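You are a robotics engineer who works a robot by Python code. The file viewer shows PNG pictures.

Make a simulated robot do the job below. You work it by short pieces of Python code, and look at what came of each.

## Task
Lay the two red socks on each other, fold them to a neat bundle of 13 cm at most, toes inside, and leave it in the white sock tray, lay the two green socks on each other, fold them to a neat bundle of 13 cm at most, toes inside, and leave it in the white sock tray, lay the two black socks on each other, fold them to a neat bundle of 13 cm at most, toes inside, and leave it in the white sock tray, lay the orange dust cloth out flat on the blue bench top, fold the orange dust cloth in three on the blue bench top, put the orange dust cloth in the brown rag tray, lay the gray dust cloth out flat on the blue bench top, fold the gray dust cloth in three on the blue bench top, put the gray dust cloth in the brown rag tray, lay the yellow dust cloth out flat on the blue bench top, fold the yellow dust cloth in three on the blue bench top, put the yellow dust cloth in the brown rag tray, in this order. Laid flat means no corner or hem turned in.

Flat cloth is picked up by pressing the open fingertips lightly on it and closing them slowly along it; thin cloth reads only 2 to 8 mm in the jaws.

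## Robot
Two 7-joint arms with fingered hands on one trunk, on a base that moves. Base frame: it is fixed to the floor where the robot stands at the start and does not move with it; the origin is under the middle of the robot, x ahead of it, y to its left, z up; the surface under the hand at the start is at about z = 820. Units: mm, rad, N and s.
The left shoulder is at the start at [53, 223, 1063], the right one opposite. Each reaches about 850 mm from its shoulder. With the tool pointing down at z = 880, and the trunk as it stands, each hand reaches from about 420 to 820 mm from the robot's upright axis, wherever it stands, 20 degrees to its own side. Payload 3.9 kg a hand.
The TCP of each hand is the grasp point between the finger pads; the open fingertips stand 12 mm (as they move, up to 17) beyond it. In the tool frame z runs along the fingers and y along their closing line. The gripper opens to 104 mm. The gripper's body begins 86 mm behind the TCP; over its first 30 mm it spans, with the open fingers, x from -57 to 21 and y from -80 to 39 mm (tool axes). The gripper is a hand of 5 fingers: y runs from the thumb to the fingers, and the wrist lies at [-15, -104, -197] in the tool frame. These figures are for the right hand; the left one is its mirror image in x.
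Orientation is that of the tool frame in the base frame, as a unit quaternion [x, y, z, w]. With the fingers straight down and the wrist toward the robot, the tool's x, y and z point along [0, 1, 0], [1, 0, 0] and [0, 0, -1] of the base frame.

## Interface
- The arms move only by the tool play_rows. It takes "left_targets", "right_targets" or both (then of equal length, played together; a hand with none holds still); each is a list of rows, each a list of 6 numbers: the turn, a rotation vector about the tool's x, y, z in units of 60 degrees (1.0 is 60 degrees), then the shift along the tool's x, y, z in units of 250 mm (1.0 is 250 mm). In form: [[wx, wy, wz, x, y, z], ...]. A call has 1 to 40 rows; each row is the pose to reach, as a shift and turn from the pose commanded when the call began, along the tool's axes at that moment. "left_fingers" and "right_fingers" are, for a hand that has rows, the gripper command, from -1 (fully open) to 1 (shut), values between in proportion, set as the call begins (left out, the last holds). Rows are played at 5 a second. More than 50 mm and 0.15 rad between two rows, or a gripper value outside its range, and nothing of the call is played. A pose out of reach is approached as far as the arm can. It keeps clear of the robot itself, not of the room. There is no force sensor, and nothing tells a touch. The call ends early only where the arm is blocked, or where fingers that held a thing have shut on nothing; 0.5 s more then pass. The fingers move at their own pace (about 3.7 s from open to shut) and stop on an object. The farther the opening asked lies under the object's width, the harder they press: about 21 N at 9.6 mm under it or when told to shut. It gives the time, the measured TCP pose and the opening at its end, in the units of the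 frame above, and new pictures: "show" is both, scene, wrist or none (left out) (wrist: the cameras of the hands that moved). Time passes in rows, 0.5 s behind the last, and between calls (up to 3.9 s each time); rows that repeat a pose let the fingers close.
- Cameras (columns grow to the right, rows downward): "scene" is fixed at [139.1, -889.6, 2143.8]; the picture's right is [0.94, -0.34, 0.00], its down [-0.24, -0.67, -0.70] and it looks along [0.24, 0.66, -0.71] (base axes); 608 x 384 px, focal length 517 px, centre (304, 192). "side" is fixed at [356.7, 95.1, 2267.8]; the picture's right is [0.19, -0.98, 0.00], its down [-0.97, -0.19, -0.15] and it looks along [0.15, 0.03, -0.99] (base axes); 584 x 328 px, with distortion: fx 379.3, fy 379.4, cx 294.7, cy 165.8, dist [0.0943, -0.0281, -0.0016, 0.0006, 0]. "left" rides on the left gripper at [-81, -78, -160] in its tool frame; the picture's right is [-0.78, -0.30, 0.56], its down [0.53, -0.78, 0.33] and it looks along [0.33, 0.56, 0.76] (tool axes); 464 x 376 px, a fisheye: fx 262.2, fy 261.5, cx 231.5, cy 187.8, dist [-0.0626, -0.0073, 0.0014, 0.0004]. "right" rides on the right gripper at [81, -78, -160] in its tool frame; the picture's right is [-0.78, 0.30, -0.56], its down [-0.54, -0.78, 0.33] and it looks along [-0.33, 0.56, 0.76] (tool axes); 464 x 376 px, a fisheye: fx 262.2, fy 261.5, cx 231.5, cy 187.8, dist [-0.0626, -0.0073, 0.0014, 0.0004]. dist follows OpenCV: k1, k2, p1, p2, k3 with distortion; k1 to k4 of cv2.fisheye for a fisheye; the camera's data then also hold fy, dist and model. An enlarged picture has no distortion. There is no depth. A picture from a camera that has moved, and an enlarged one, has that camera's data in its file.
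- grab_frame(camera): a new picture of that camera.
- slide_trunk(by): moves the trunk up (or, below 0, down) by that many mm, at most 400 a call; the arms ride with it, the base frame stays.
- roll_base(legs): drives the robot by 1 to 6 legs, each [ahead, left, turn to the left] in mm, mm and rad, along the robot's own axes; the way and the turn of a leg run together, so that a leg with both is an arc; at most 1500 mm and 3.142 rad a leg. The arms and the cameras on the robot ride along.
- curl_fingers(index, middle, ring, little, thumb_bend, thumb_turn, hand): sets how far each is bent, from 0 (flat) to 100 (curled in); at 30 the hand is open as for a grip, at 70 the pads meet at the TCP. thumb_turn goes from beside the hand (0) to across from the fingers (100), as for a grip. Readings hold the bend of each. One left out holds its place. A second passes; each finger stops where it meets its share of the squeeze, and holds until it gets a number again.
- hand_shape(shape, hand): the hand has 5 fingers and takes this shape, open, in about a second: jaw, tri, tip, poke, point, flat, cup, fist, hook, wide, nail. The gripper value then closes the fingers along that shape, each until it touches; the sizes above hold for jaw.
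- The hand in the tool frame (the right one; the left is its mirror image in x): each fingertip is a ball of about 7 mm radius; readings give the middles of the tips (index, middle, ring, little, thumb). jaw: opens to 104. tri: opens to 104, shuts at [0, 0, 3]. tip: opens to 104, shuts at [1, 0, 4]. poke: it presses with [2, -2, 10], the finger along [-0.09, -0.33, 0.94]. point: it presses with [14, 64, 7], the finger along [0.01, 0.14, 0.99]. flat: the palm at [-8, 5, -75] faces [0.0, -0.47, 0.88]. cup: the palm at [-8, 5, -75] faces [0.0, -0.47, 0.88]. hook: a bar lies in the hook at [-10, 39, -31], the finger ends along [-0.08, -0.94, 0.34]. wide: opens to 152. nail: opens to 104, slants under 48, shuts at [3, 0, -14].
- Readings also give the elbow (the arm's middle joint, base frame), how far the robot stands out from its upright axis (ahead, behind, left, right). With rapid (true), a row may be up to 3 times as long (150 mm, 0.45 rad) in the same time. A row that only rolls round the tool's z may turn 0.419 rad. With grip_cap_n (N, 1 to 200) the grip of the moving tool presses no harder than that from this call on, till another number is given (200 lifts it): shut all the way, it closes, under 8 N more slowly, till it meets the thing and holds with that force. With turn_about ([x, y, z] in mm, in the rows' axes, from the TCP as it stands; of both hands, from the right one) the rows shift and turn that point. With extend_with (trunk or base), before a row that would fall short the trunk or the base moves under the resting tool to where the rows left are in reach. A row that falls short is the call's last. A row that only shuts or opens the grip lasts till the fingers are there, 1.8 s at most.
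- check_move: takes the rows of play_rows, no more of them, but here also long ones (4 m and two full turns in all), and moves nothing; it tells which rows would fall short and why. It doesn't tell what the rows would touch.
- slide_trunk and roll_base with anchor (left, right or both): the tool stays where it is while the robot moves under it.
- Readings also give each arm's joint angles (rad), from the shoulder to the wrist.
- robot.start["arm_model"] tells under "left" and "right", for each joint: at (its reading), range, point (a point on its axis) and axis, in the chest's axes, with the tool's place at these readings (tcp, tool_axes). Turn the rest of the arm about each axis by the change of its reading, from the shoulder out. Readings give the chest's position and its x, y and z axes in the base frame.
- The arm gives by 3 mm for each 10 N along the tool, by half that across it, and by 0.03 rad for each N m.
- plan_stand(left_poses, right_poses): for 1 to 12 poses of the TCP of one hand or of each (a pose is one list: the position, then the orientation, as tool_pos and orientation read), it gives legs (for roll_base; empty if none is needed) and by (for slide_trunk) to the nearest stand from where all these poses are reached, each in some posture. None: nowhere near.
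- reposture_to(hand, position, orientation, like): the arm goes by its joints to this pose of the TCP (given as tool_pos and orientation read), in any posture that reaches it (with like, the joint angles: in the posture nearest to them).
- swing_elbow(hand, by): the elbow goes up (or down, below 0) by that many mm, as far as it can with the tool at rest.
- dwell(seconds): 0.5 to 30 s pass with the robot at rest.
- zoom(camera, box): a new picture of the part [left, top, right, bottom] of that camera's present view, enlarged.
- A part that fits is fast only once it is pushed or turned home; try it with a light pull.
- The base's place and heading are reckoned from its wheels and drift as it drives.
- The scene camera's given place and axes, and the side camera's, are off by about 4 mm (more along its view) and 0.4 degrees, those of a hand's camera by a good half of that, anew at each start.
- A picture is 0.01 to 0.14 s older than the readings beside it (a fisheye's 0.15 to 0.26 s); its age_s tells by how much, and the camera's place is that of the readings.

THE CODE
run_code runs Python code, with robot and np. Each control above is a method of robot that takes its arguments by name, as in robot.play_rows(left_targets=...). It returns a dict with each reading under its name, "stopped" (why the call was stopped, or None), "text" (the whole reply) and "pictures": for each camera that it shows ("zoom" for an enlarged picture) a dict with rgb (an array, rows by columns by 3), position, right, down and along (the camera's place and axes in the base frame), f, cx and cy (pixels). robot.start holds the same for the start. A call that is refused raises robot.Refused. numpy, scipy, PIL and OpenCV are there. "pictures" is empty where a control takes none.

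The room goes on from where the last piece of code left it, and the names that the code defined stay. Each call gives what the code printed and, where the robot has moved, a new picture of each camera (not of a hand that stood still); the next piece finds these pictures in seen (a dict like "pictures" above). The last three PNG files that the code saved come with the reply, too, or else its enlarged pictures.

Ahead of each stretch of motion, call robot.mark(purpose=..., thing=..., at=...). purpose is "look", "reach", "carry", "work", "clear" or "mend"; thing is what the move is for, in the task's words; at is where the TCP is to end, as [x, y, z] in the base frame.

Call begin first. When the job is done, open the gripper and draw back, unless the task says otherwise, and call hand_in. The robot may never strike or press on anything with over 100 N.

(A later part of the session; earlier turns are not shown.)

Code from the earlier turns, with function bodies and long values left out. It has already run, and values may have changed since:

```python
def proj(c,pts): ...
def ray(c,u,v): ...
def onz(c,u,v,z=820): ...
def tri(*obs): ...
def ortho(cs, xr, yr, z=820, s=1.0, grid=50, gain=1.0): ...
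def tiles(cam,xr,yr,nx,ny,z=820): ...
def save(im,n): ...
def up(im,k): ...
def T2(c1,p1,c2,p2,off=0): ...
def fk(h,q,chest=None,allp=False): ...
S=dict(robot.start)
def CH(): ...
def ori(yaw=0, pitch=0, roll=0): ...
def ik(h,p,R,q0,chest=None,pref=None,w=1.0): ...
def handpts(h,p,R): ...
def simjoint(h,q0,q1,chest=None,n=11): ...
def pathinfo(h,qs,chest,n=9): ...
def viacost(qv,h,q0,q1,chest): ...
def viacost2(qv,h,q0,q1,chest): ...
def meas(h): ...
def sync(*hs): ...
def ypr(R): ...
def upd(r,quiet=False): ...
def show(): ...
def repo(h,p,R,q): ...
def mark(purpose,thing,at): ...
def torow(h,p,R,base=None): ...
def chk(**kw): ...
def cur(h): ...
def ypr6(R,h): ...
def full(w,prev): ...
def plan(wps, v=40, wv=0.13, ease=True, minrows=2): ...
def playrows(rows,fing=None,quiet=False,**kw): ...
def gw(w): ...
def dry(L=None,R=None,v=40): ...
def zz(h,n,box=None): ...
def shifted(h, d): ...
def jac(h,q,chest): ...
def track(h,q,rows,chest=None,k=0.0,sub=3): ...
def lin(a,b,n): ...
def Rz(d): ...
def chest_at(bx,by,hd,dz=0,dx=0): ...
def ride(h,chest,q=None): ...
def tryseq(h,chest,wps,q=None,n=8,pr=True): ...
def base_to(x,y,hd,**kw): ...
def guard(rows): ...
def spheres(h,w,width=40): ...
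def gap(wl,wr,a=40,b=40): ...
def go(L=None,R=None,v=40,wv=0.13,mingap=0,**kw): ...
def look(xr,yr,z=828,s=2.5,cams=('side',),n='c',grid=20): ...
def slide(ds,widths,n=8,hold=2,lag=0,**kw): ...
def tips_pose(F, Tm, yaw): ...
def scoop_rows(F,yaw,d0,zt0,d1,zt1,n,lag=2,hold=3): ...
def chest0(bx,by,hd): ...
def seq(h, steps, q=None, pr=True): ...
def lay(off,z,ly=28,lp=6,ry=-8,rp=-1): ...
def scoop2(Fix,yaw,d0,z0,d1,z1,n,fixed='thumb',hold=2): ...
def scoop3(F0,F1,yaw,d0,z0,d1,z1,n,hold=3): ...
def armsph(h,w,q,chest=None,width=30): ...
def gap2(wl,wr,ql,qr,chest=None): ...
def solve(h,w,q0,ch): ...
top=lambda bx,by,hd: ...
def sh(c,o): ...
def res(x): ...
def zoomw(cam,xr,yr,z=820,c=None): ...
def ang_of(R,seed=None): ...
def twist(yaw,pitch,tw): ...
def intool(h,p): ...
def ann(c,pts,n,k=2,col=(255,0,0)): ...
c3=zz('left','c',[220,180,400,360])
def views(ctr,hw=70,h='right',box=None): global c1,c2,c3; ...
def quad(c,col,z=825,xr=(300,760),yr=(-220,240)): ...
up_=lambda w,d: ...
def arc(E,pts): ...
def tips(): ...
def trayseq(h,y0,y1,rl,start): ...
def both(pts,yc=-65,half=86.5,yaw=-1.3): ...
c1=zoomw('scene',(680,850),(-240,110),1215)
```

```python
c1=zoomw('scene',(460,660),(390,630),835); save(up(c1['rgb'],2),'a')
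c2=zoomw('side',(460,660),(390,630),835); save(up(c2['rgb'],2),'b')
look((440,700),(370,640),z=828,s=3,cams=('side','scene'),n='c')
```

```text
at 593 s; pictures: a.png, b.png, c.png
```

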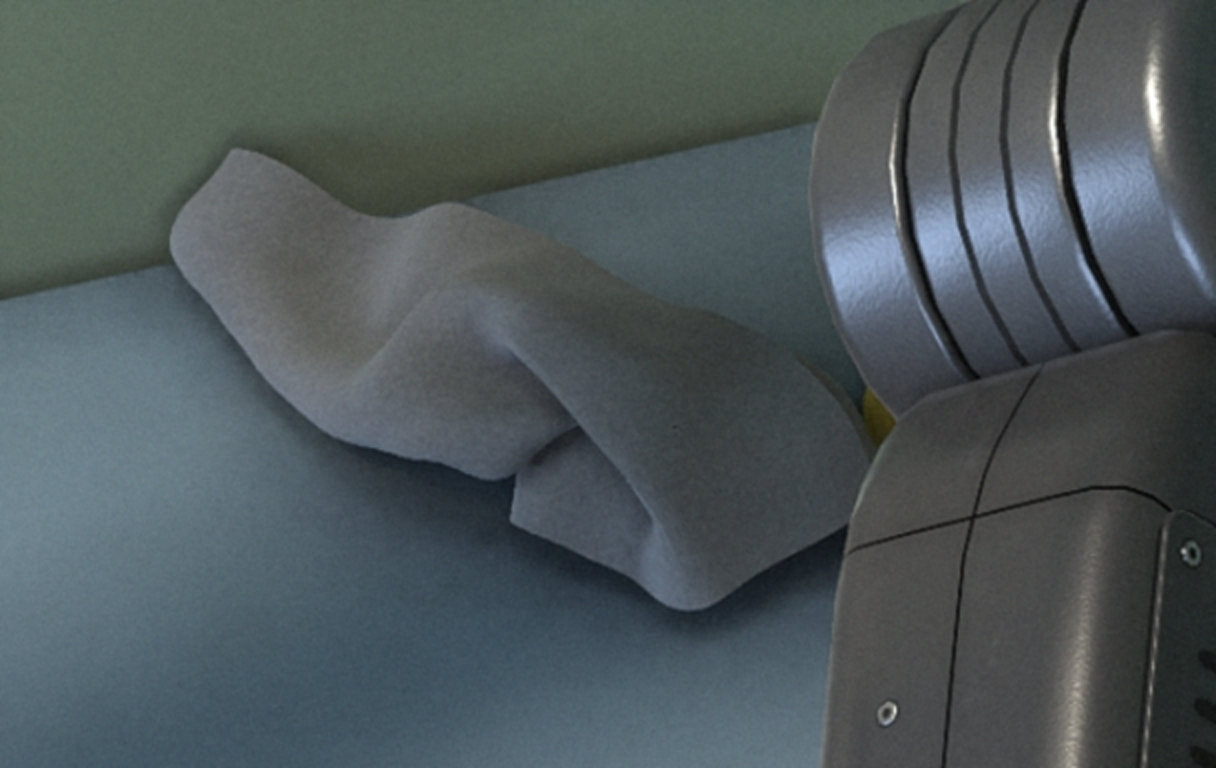

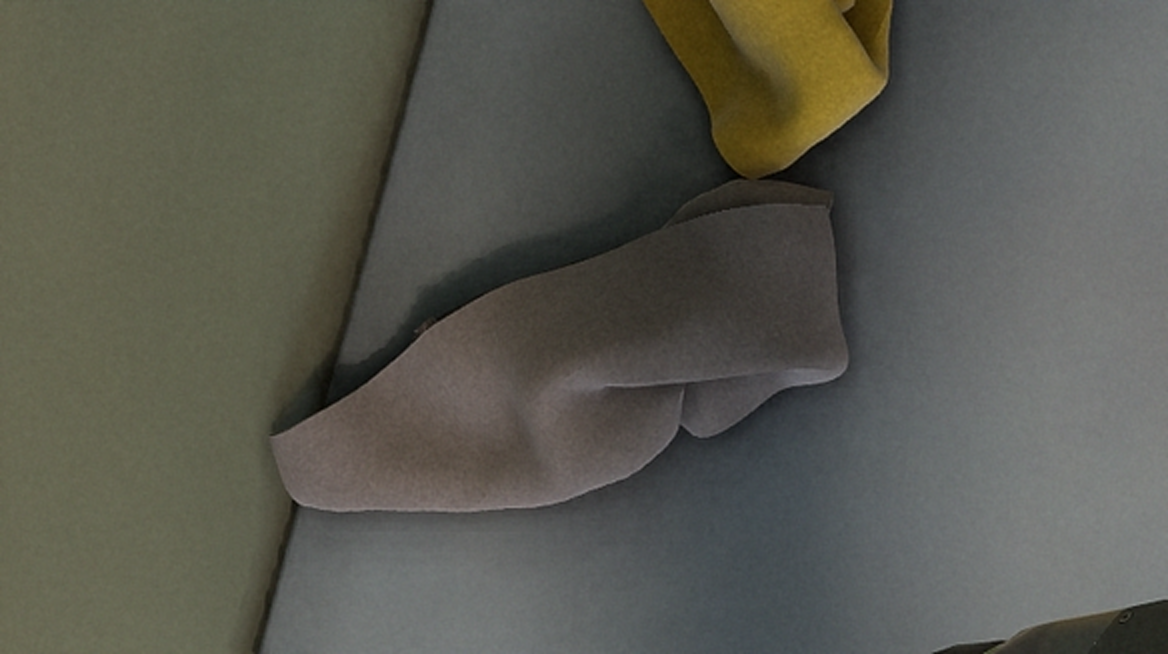

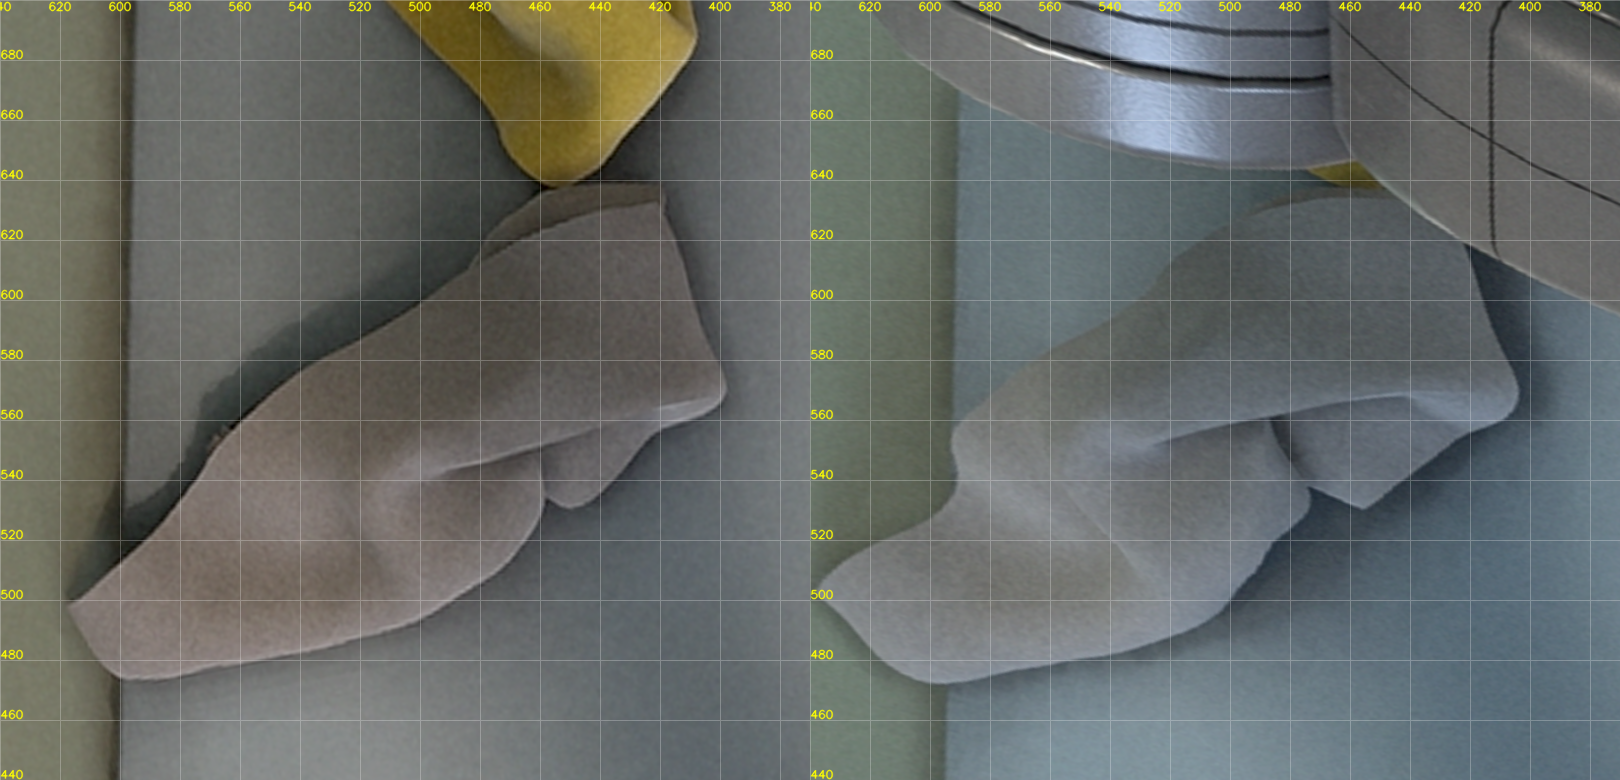

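```python
def bright(im,g=1.8): return (255*(im/255.)**(1/g)).astype(np.uint8)
def st(im):
    a=im.astype(float); lo,hi=np.percentile(a,[0.5,99.7]); return (255*np.clip((a-lo)/(hi-lo),0,1)**0.8).astype(np.uint8)
a=zoomw('scene',(520,580),(410,480),830); b=zoomw('side',(520,600),(400,480),830)
save(st(up(a['rgb'],2)),'a'); save(st(up(b['rgb'],2)),'b')
g=zz('left','c',[130,290,230,376]); save(st(up(g['rgb'],2)),'c')
```

```text
at 593 s; pictures: a.png, b.png, c.png
```

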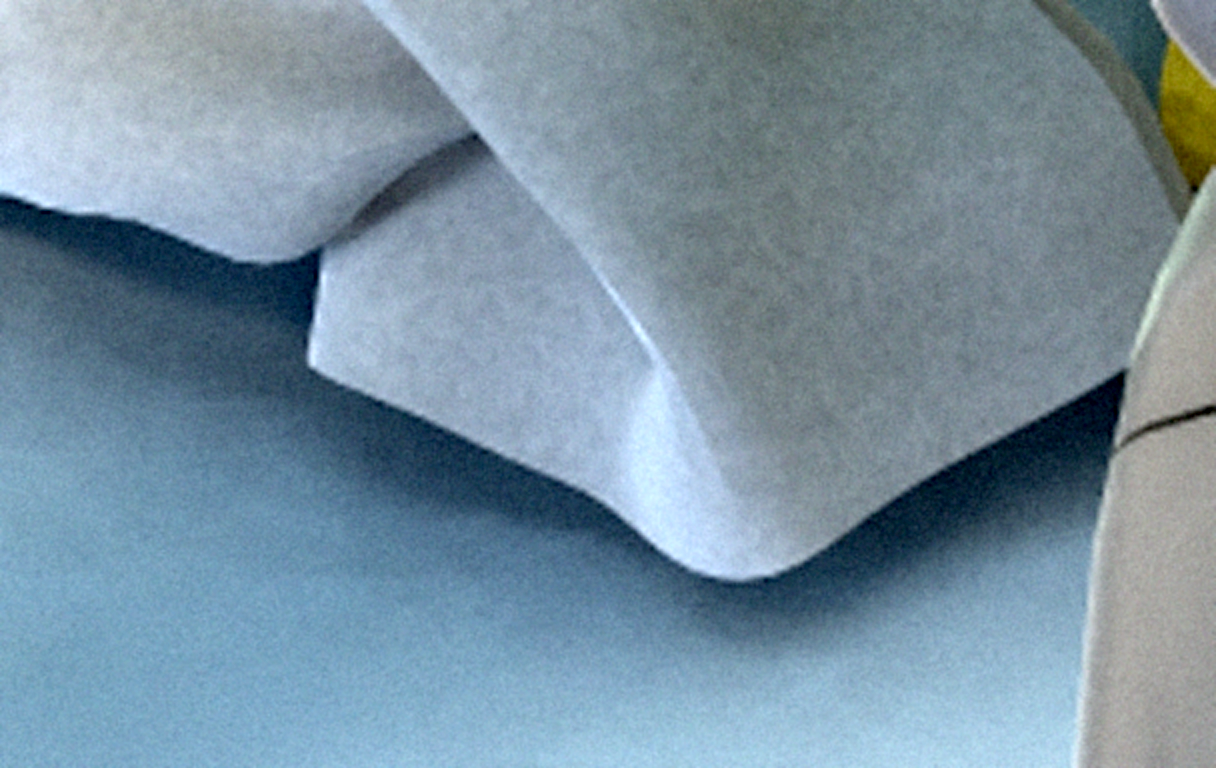

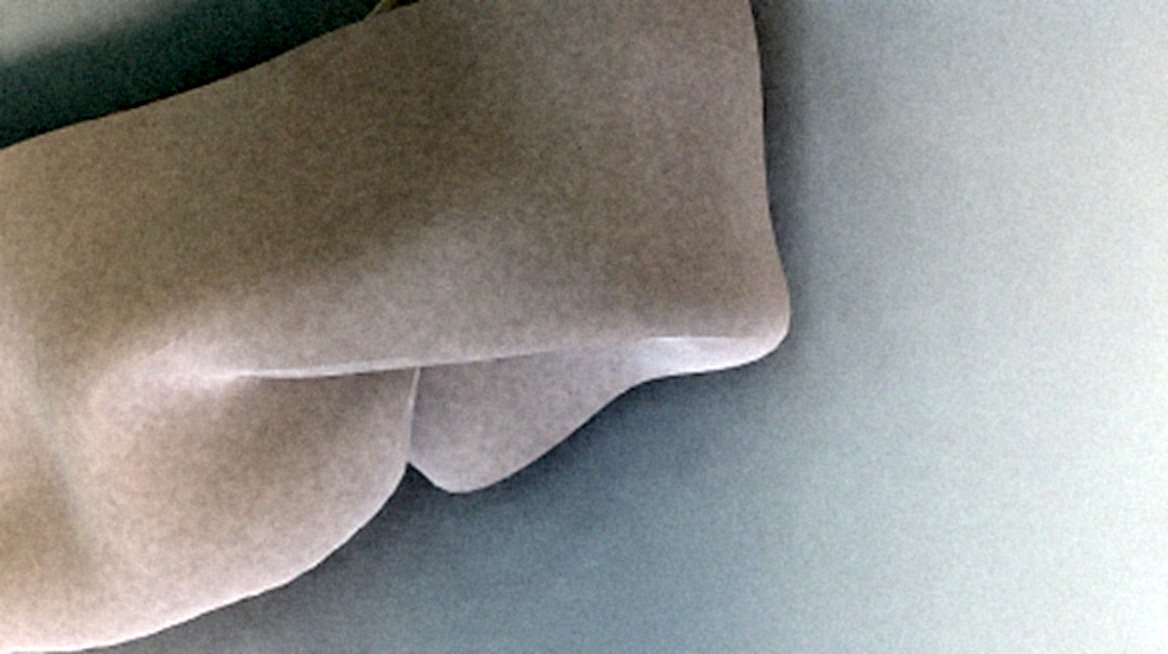

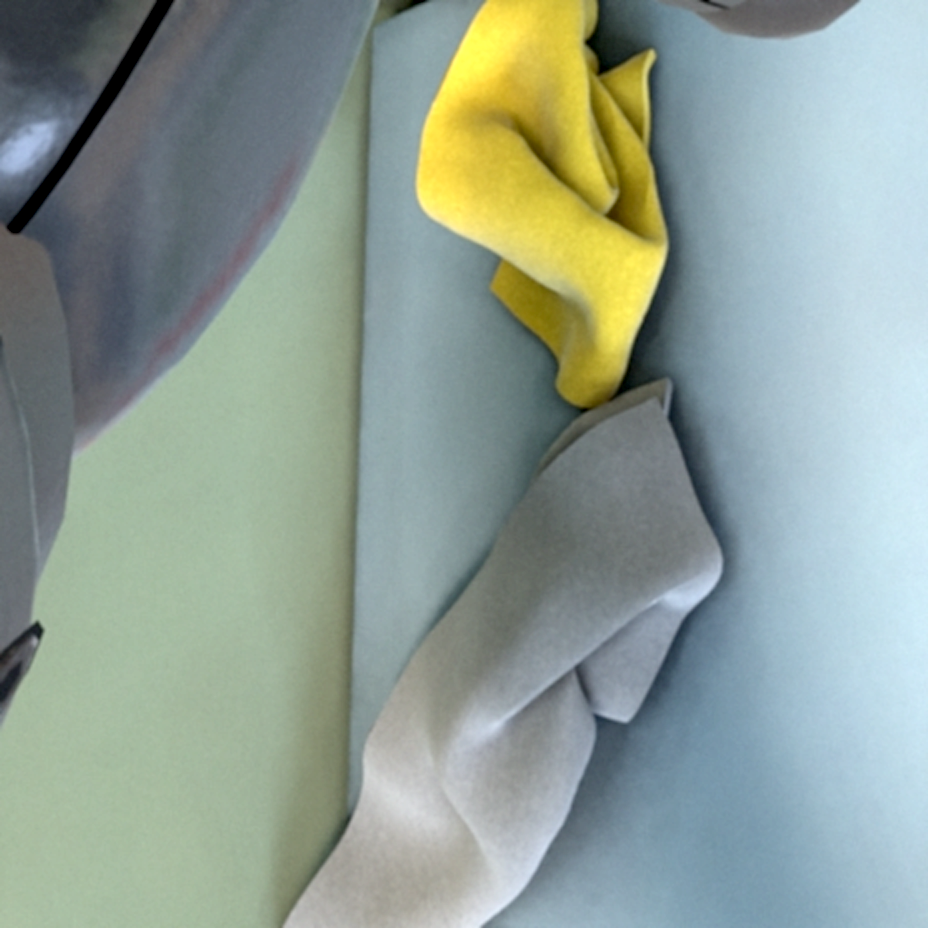

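```python
ch=chest0(-190,10,0)
ql=seq('left',[(top(-190,10,0),[]),(ch,[[480,330,1000,0,10,0],[568,428,900,5,10,0],[568,428,840,5,10,0],[540,400,1000,0,15,0],[400,170,1250,-10,20,0]],-200)])
mark('reach','gray dust cloth',[568,428,840])
base_to(-190,10,0)
r=robot.slide_trunk(by=-200); upd(r,True); sync(); show()
```

```text
left ride [ 3.520e+02  7.400e+01  1.329e+03 -1.000e+00  1.000e+01 -9.000e+00]
left ride [ 3.520e+02  7.400e+01  1.129e+03 -1.000e+00  1.000e+01 -9.000e+00]
  left [ 480.  330. 1000.    0.   10.    0.] q [ 1.41  0.72 -0.64  1.43  0.83 -1.46  0.36] elb [ 114.  437. 1000.] ymax 437.0 zmin 1000.0 wr [ 343.  345. 1176.] err 0
  left [568. 428. 900.   5.  10.   0.] q [ 1.44  0.59 -0.66  0.78  0.8  -1.05  0.05] elb [138. 404. 999.] ymax 437.0 zmin 991.0 wr [ 430.  431. 1076.] err 0
  left [568. 428. 840.   5.  10.   0.] q [ 1.34  0.58 -0.66  0.76  0.8  -0.94  0.05] elb [132. 402. 972.] ymax 404.0 zmin 972.0 wr [ 430.  431. 1016.] err 0
  left [ 540.  400. 1000.    0.   15.    0.] q [ 1.48  0.68 -0.62  1.07  0.85 -1.22  0.1 ] elb [ 124.  429. 1015.] ymax 429.0 zmin 975.0 wr [ 388.  415. 1163.] err 0
  left [ 400.  170. 1250.  -10.   20.    0.] q [ 1.93  0.42 -0.65  1.43  0.89 -1.8   0.48] elb [ 161.  352. 1142.] ymax 431.0 zmin 1021.0 wr [ 239.  213. 1400.] err 0
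left [ 346.4   78.3 1330.1] ypr [-1.7 10.  -8.9] w 28.4 q [ 1.55  0.3  -0.75  1.6   0.81 -1.84  0.91] elb [133.0, 319.0, 1283.0] ('err', array([0., 0., 0.]))
right [ 342.  -121.5 1330.4] ypr [-1.3 10.   8.7] w 28.7 q [ 1.95  0.67 -1.35  1.67 -1.88  1.46 -2.05] elb [62.0, -397.0, 1377.0] ('err', array([0., 0., 0.]))
t 595.2 base [-192.8, 14.6, -0.005] chest [-223.2, 13.6, 1273.8] 0.1 [-388.0, 3.0]
left [ 345.2   78.2 1131.7] ypr [-1.7 10.1 -8.8] w 28.4 q [ 1.67  0.26 -0.65  1.74  0.78 -2.01  0.94] elb [178.0, 308.0, 1066.0] ('err', array([0., 0., 0.]))
right [ 340.4 -121.6 1132.1] ypr [-1.3 10.2  8.9] w 28.7 q [ 2.02  0.69 -1.16  1.81 -1.91  1.63 -2.  ] elb [106.0, -404.0, 1152.0] ('err', array([0., 0., 0.]))
t 598.3 base [-192.7, 14.6, -0.005] chest [-181.2, 13.3, 1071.5] 8.5 [-188.0, 203.0]
at 598 s; pictures: scene, right, left, side
```

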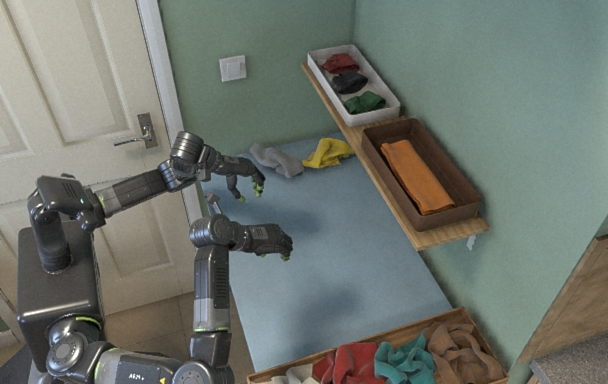

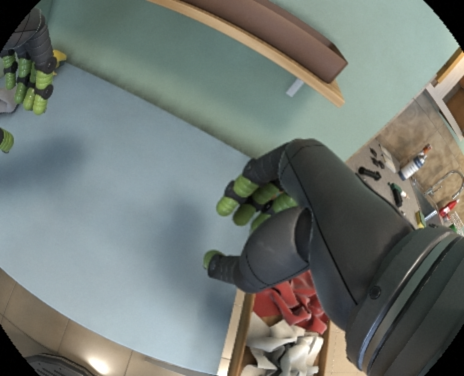

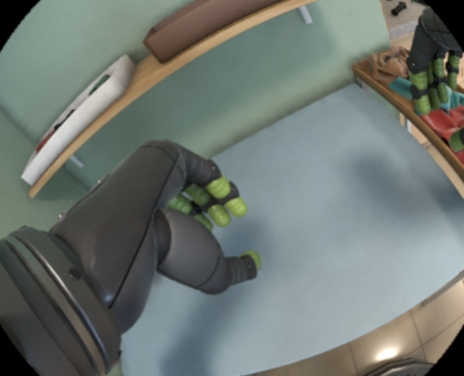

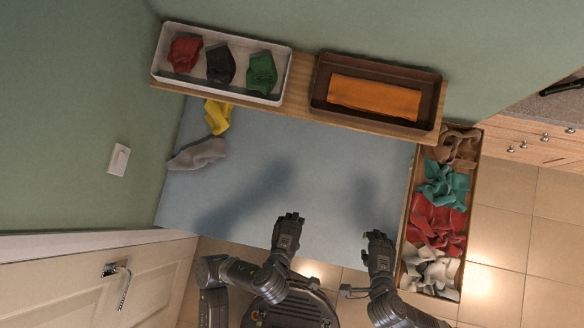

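```python
go(L=[[480,320,1010,2,10,-3],[562,426,895,5,8,0]],v=[42,28],wl=42,hold=1)
zz('left','a',[110,110,330,330]); look((500,680),(370,560),z=835,s=4,cams=('left','scene'),n='b')
```

```text
left [563.1 425.6 893.6] ypr [ 5.2  7.9 -0.2] w 41.2 q [ 1.47  0.59 -0.76  0.74  0.87 -1.04  0.08] elb [134.0, 406.0, 1011.0] ('err', array([ 1.1, -0.4, -1.4]))
right [ 341.7 -120.5 1130.6] ypr [-1.4  9.9  8.8] w 28.7 q [ 2.02  0.69 -1.16  1.81 -1.9   1.64 -2.  ] elb [106.0, -404.0, 1151.0] ('err', array([ 1.3,  1.1, -1.5]))
t 602.8 base [-192.7, 14.6, -0.005] chest [-179.8, 14.6, 1070.4] 8.7 [-188.0, 203.0]
at 603 s; pictures: scene, left, side, a.png, b.png
```

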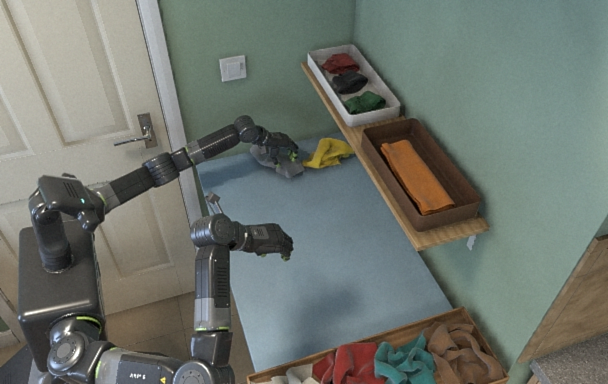

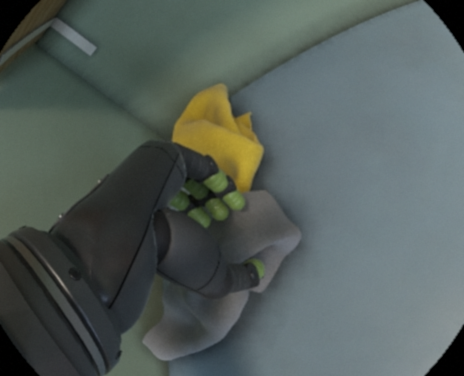

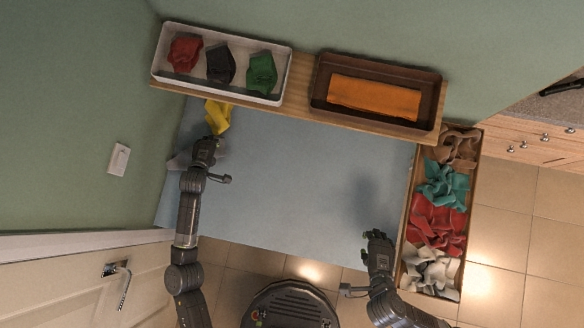

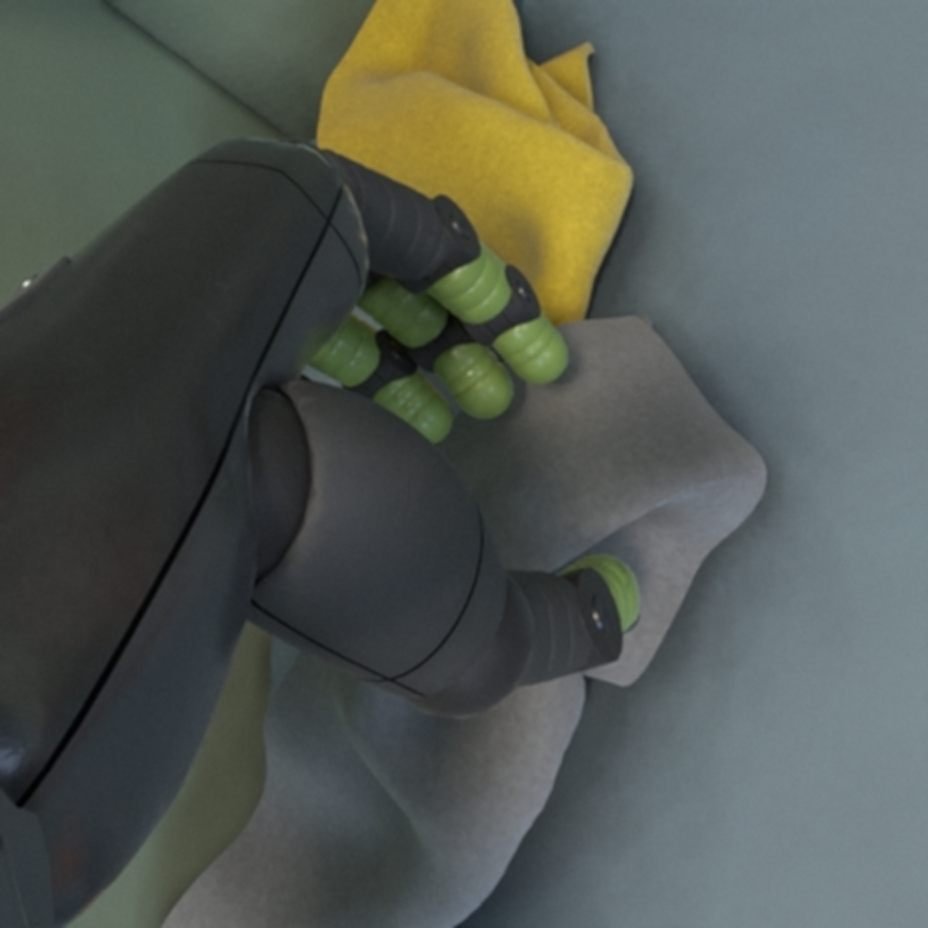

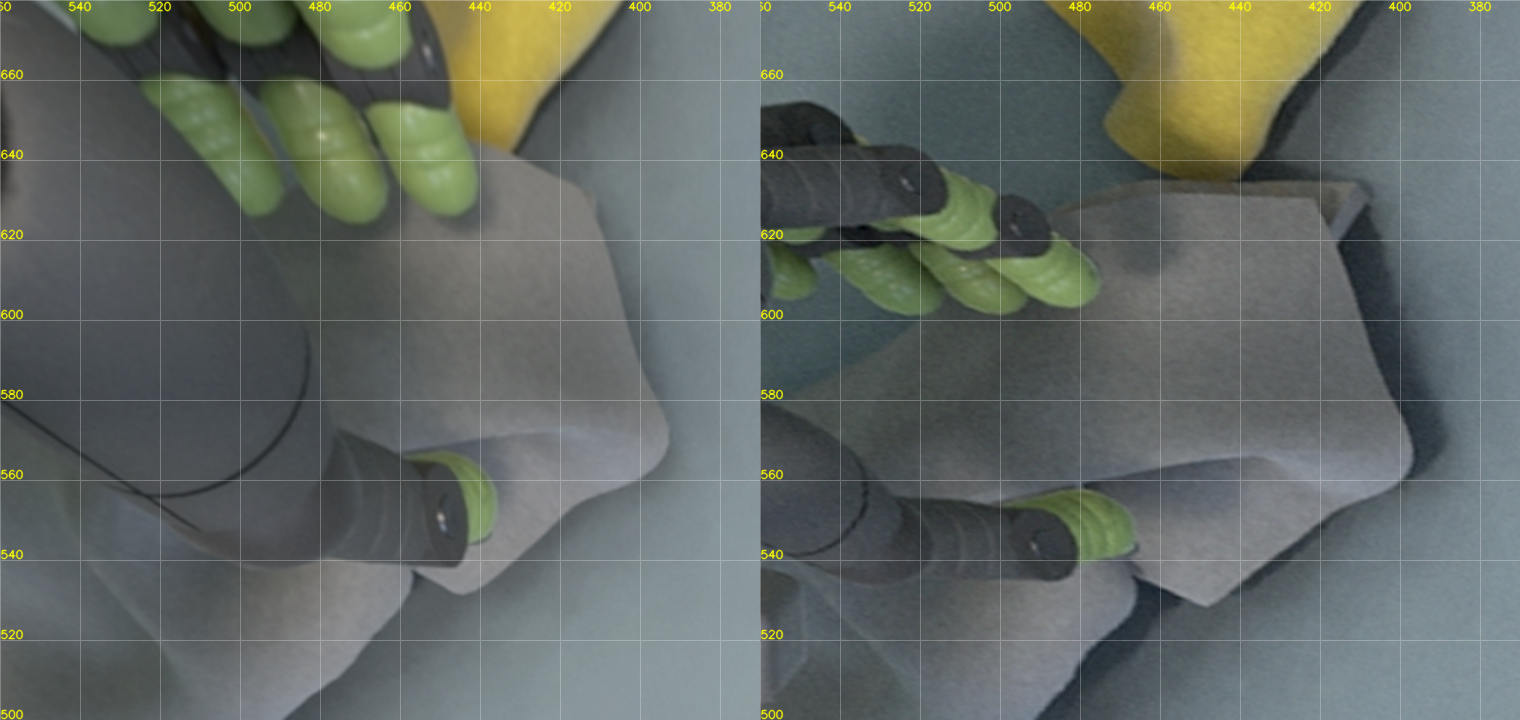

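```python
go(L=[[566,424,865,5,8,0],[567,424,841,5,7,0]],v=[14,8],quiet=True)
a=cur('left'); b=a+[-3,0,-1,0,0,0]
playrows({'left':np.array([a+(b-a)*i/7 for i in range(1,8)]+[b]*3)},{'left':1})
print(S['left_fingertips'])
mark('carry','gray dust cloth',[400,170,1200])
go(L=[[560,420,875,5,8,0],[548,405,920,4,10,0]],v=[10,16])
print(S['left_fingertips'])
zz('left','a',[110,110,370,370]); c1=zoomw('scene',(460,660),(370,630),860); save(up(c1['rgb'],2),'b')
```

```text
left [566.3 422.9 842.1] ypr [ 5.   7.1 -0.1] w 0.0 q [ 1.41  0.55 -0.75  0.66  0.86 -0.96  0.04] elb [136.0, 395.0, 992.0] ('err', array([ 2.3, -1.1,  2.1]))
right [ 341.5 -121.  1130.6] ypr [-1.4  9.9  8.8] w 28.7 q [ 2.02  0.69 -1.16  1.8  -1.91  1.63 -2.  ] elb [106.0, -404.0, 1150.0] ('err', array([ 1.1,  0.6, -1.5]))
t 608.9 base [-192.7, 14.6, -0.005] chest [-180.3, 14.1, 1070.5] 8.6 [-188.0, 203.0]
[[-4.0, 6.2, 5.3], [12.3, 3.3, 3.3], [27.7, 2.0, 1.7], [42.9, 2.2, -12.1], [-0.4, -13.1, 3.7]]
left [548.2 405.5 918.2] ypr [ 4.2  9.7 -0.1] w 0.0 q [ 1.44  0.65 -0.77  0.95  0.85 -1.11  0.19] elb [120.0, 424.0, 1005.0] ('err', array([ 0.2,  0.5, -1.8]))
right [ 341.5 -120.3 1130.8] ypr [-1.3  9.9  8.8] w 28.7 q [ 2.02  0.69 -1.16  1.81 -1.91  1.63 -2.  ] elb [106.0, -404.0, 1151.0] ('err', array([ 1.1,  1.3, -1.3]))
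t 611.1 base [-192.7, 14.6, -0.005] chest [-180.3, 14.6, 1071.0] 8.6 [-188.0, 203.0]
[[-5.3, 5.9, 5.8], [12.3, 3.3, 3.3], [28.3, 0.1, 1.3], [42.9, 2.2, -12.1], [-0.7, -11.7, 3.4]]
at 611 s; pictures: scene, left, side, a.png, b.png
```

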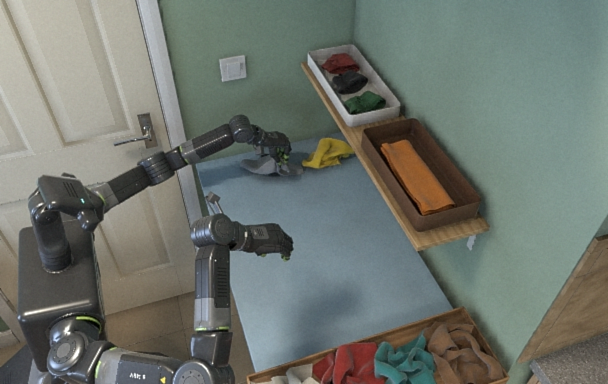

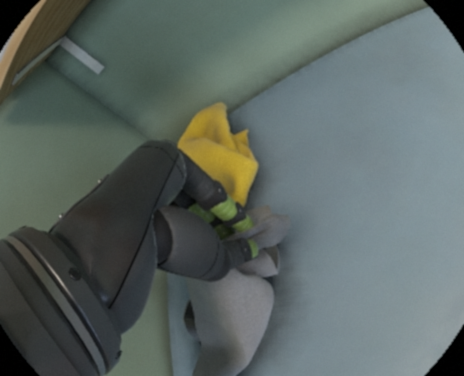

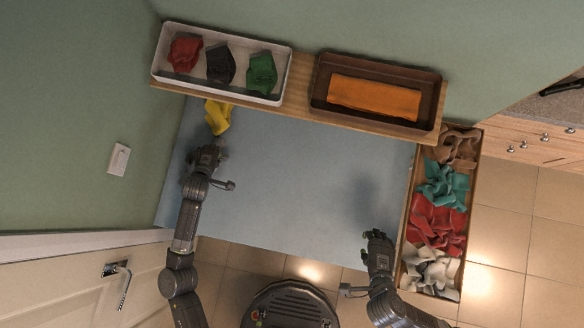

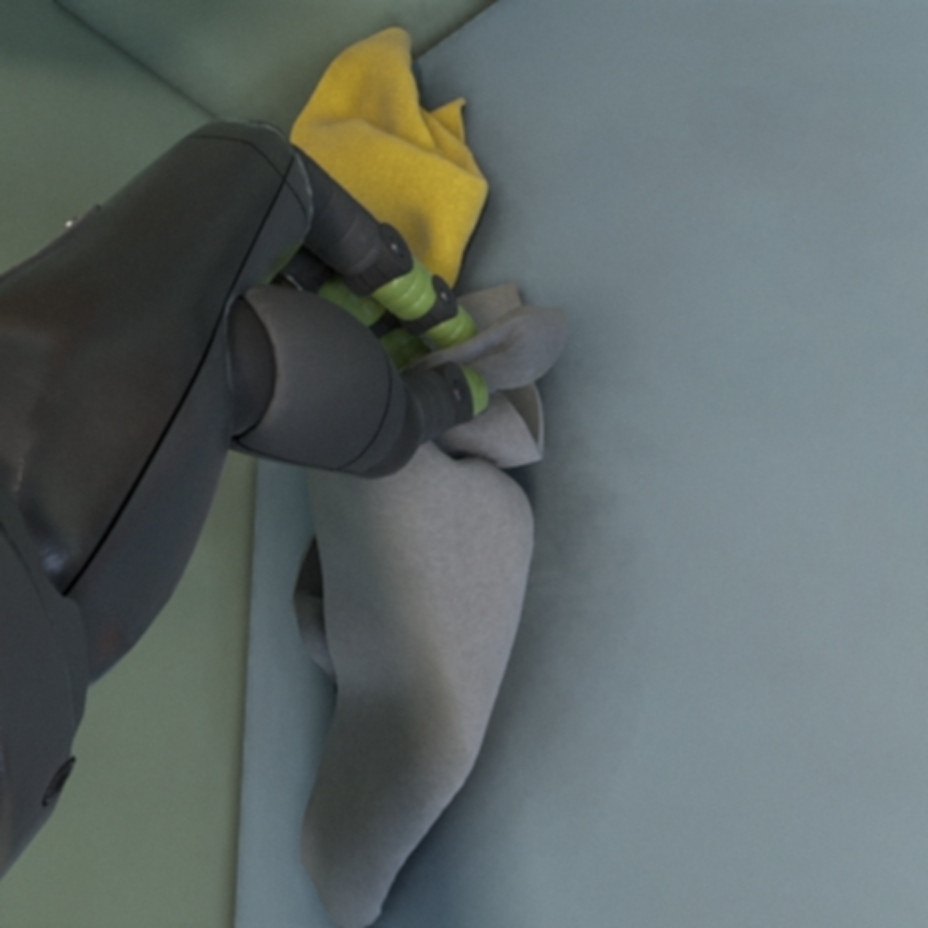

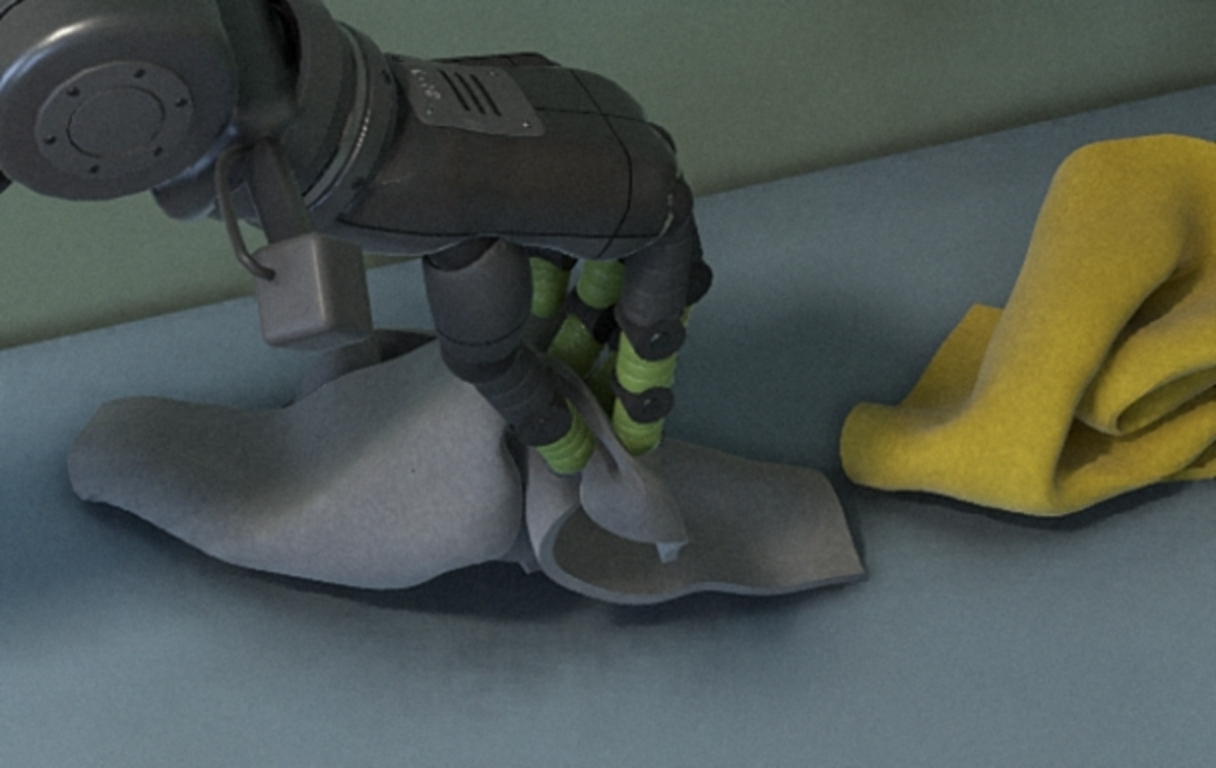

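```python
go(L=[[500,360,1060,0,12,0],[440,260,1200,-5,16,0],[400,170,1250,-10,20,0]],R=[[342,-140,1120,-2,8,12],[345,-150,1100,-4,5,20],[350,-150,1080,-5,3,28]],v=[26,26,20],hold=2,mingap=20)
r=robot.dwell(seconds=3); upd(r,True)
views([410,160,1080],hw=100,h='left',box=[180,130,420,370])
```

```text
left [ 401.1  170.3 1248.1] ypr [-10.1  20.   -0.3] w 0.0 q [ 1.95  0.44 -0.72  1.41  0.93 -1.74  0.5 ] elb [149.0, 363.0, 1150.0] ('err', array([ 1.1,  0.3, -1.9]))
right [ 351.3 -150.  1079. ] ypr [-5.   2.9 27.7] w 28.7 q [ 1.78  0.89 -1.07  1.85 -1.8   1.38 -1.93] elb [74.0, -454.0, 1090.0] ('err', array([ 1.3,  0. , -1. ]))
t 616.6 base [-192.7, 14.6, -0.005] chest [-180.3, 13.5, 1070.7] 8.6 [-188.0, 203.0]
at 620 s; pictures: scene, right, left, side, a.png, b.png, c.png
```

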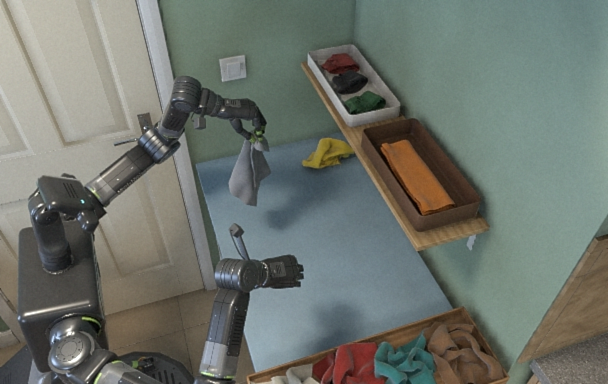

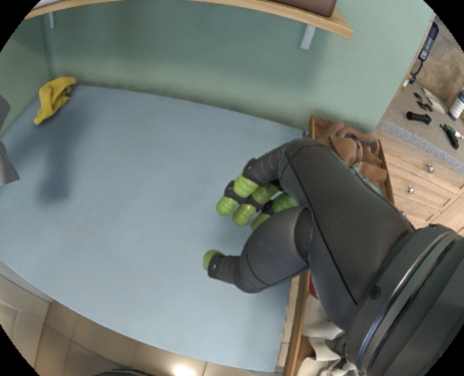

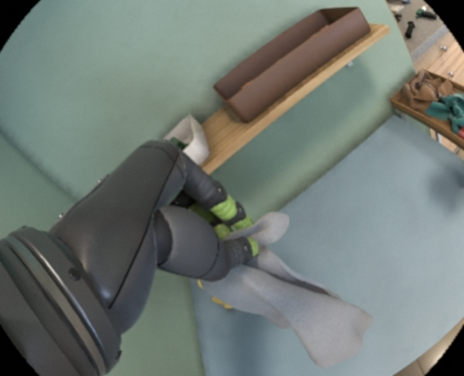

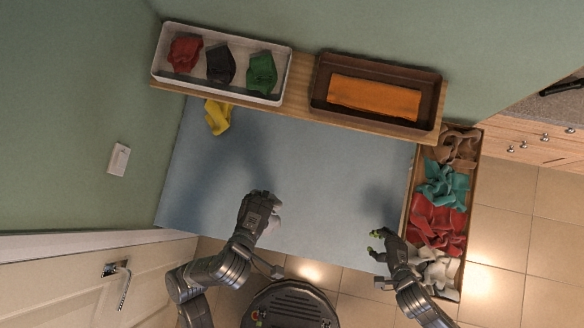

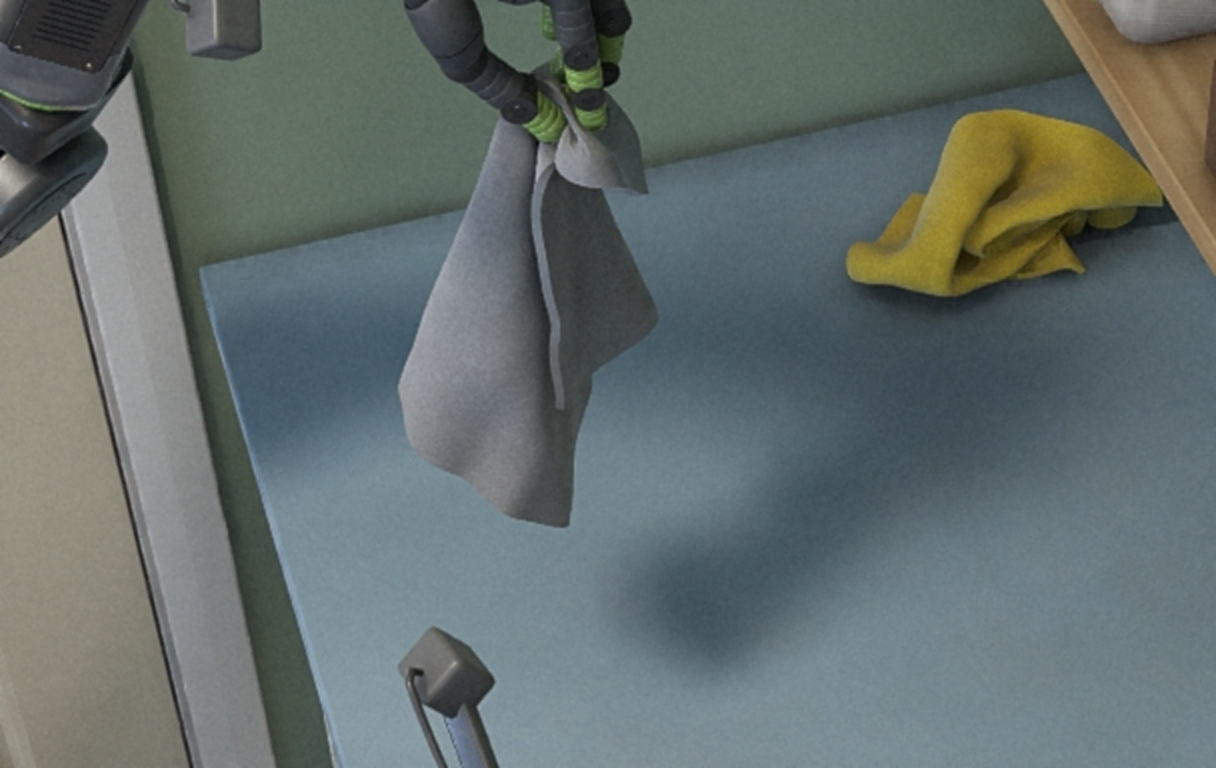

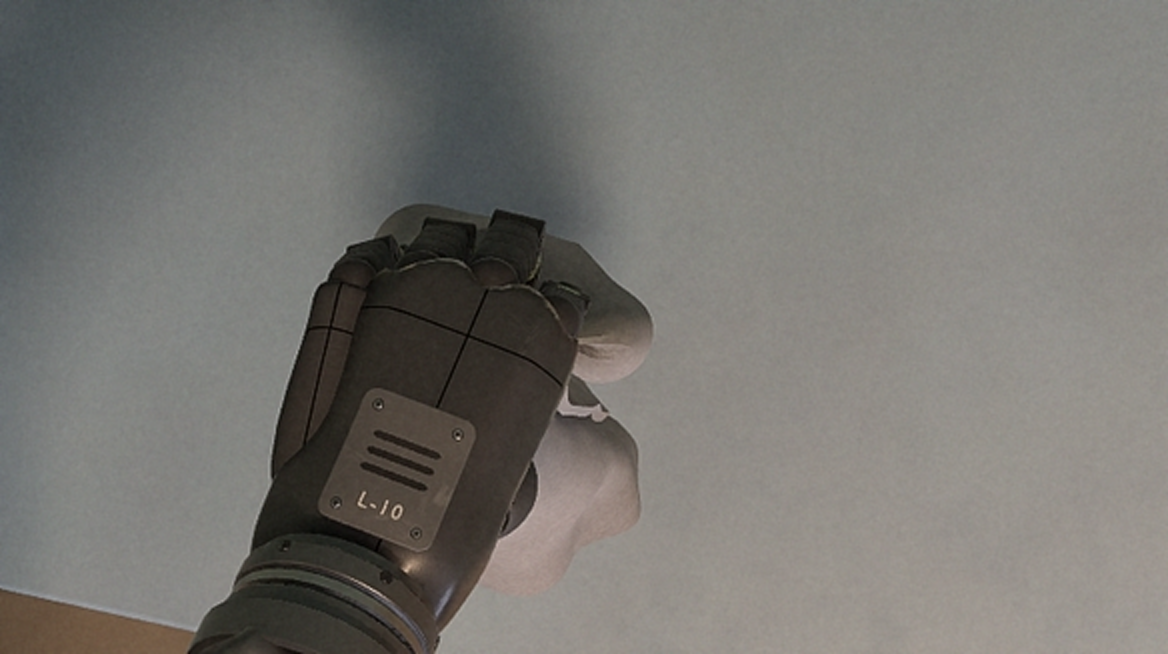

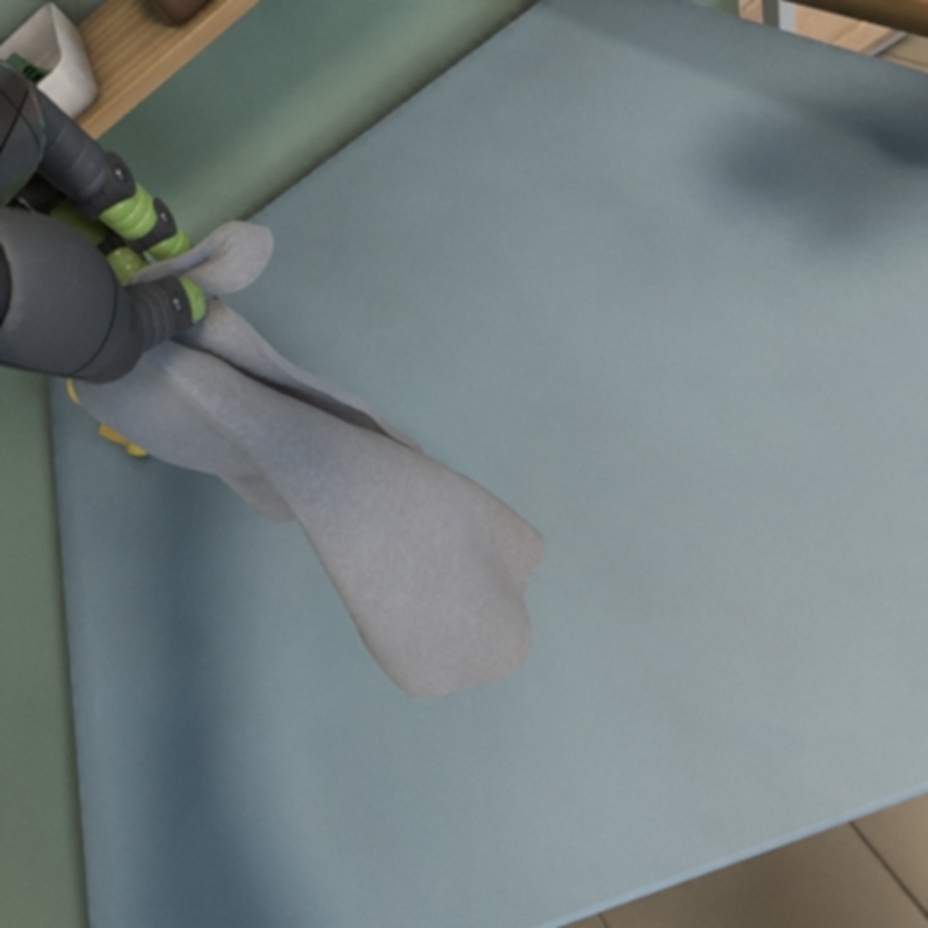

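```python
print('B',T2(c1,(560,408),c2,(607,415)),T2(c1,(560,408),c3,(422,450)))
print('A',T2(c1,(647,193),c2,(580,245)))
print('low',T2(c1,(568,526),c2,(638,510)),T2(c1,(568,526),c3,(543,542)))
views([395,150,1080],hw=50,h='left',box=[250,220,380,350])
save(st(up(c1['rgb'],2)),'a'); save(st(up(c2['rgb'],2)),'b'); save(st(up(c3['rgb'],2)),'c')
```

```text
B (array([ 380.3,  147.3, 1086.6]), [0.3, 0.3]) (array([ 379.7,  148.1, 1085.5]), [0.6, 0.6])
A (array([ 433.2,  162. , 1194. ]), [0.2, 0.2])
low (array([ 360.9,  128.2, 1029.1]), [13.0, 13.0]) (array([ 362.9,  135.1, 1014. ]), [13.4, 13.4])
at 620 s; pictures: a.png, b.png, c.png
```

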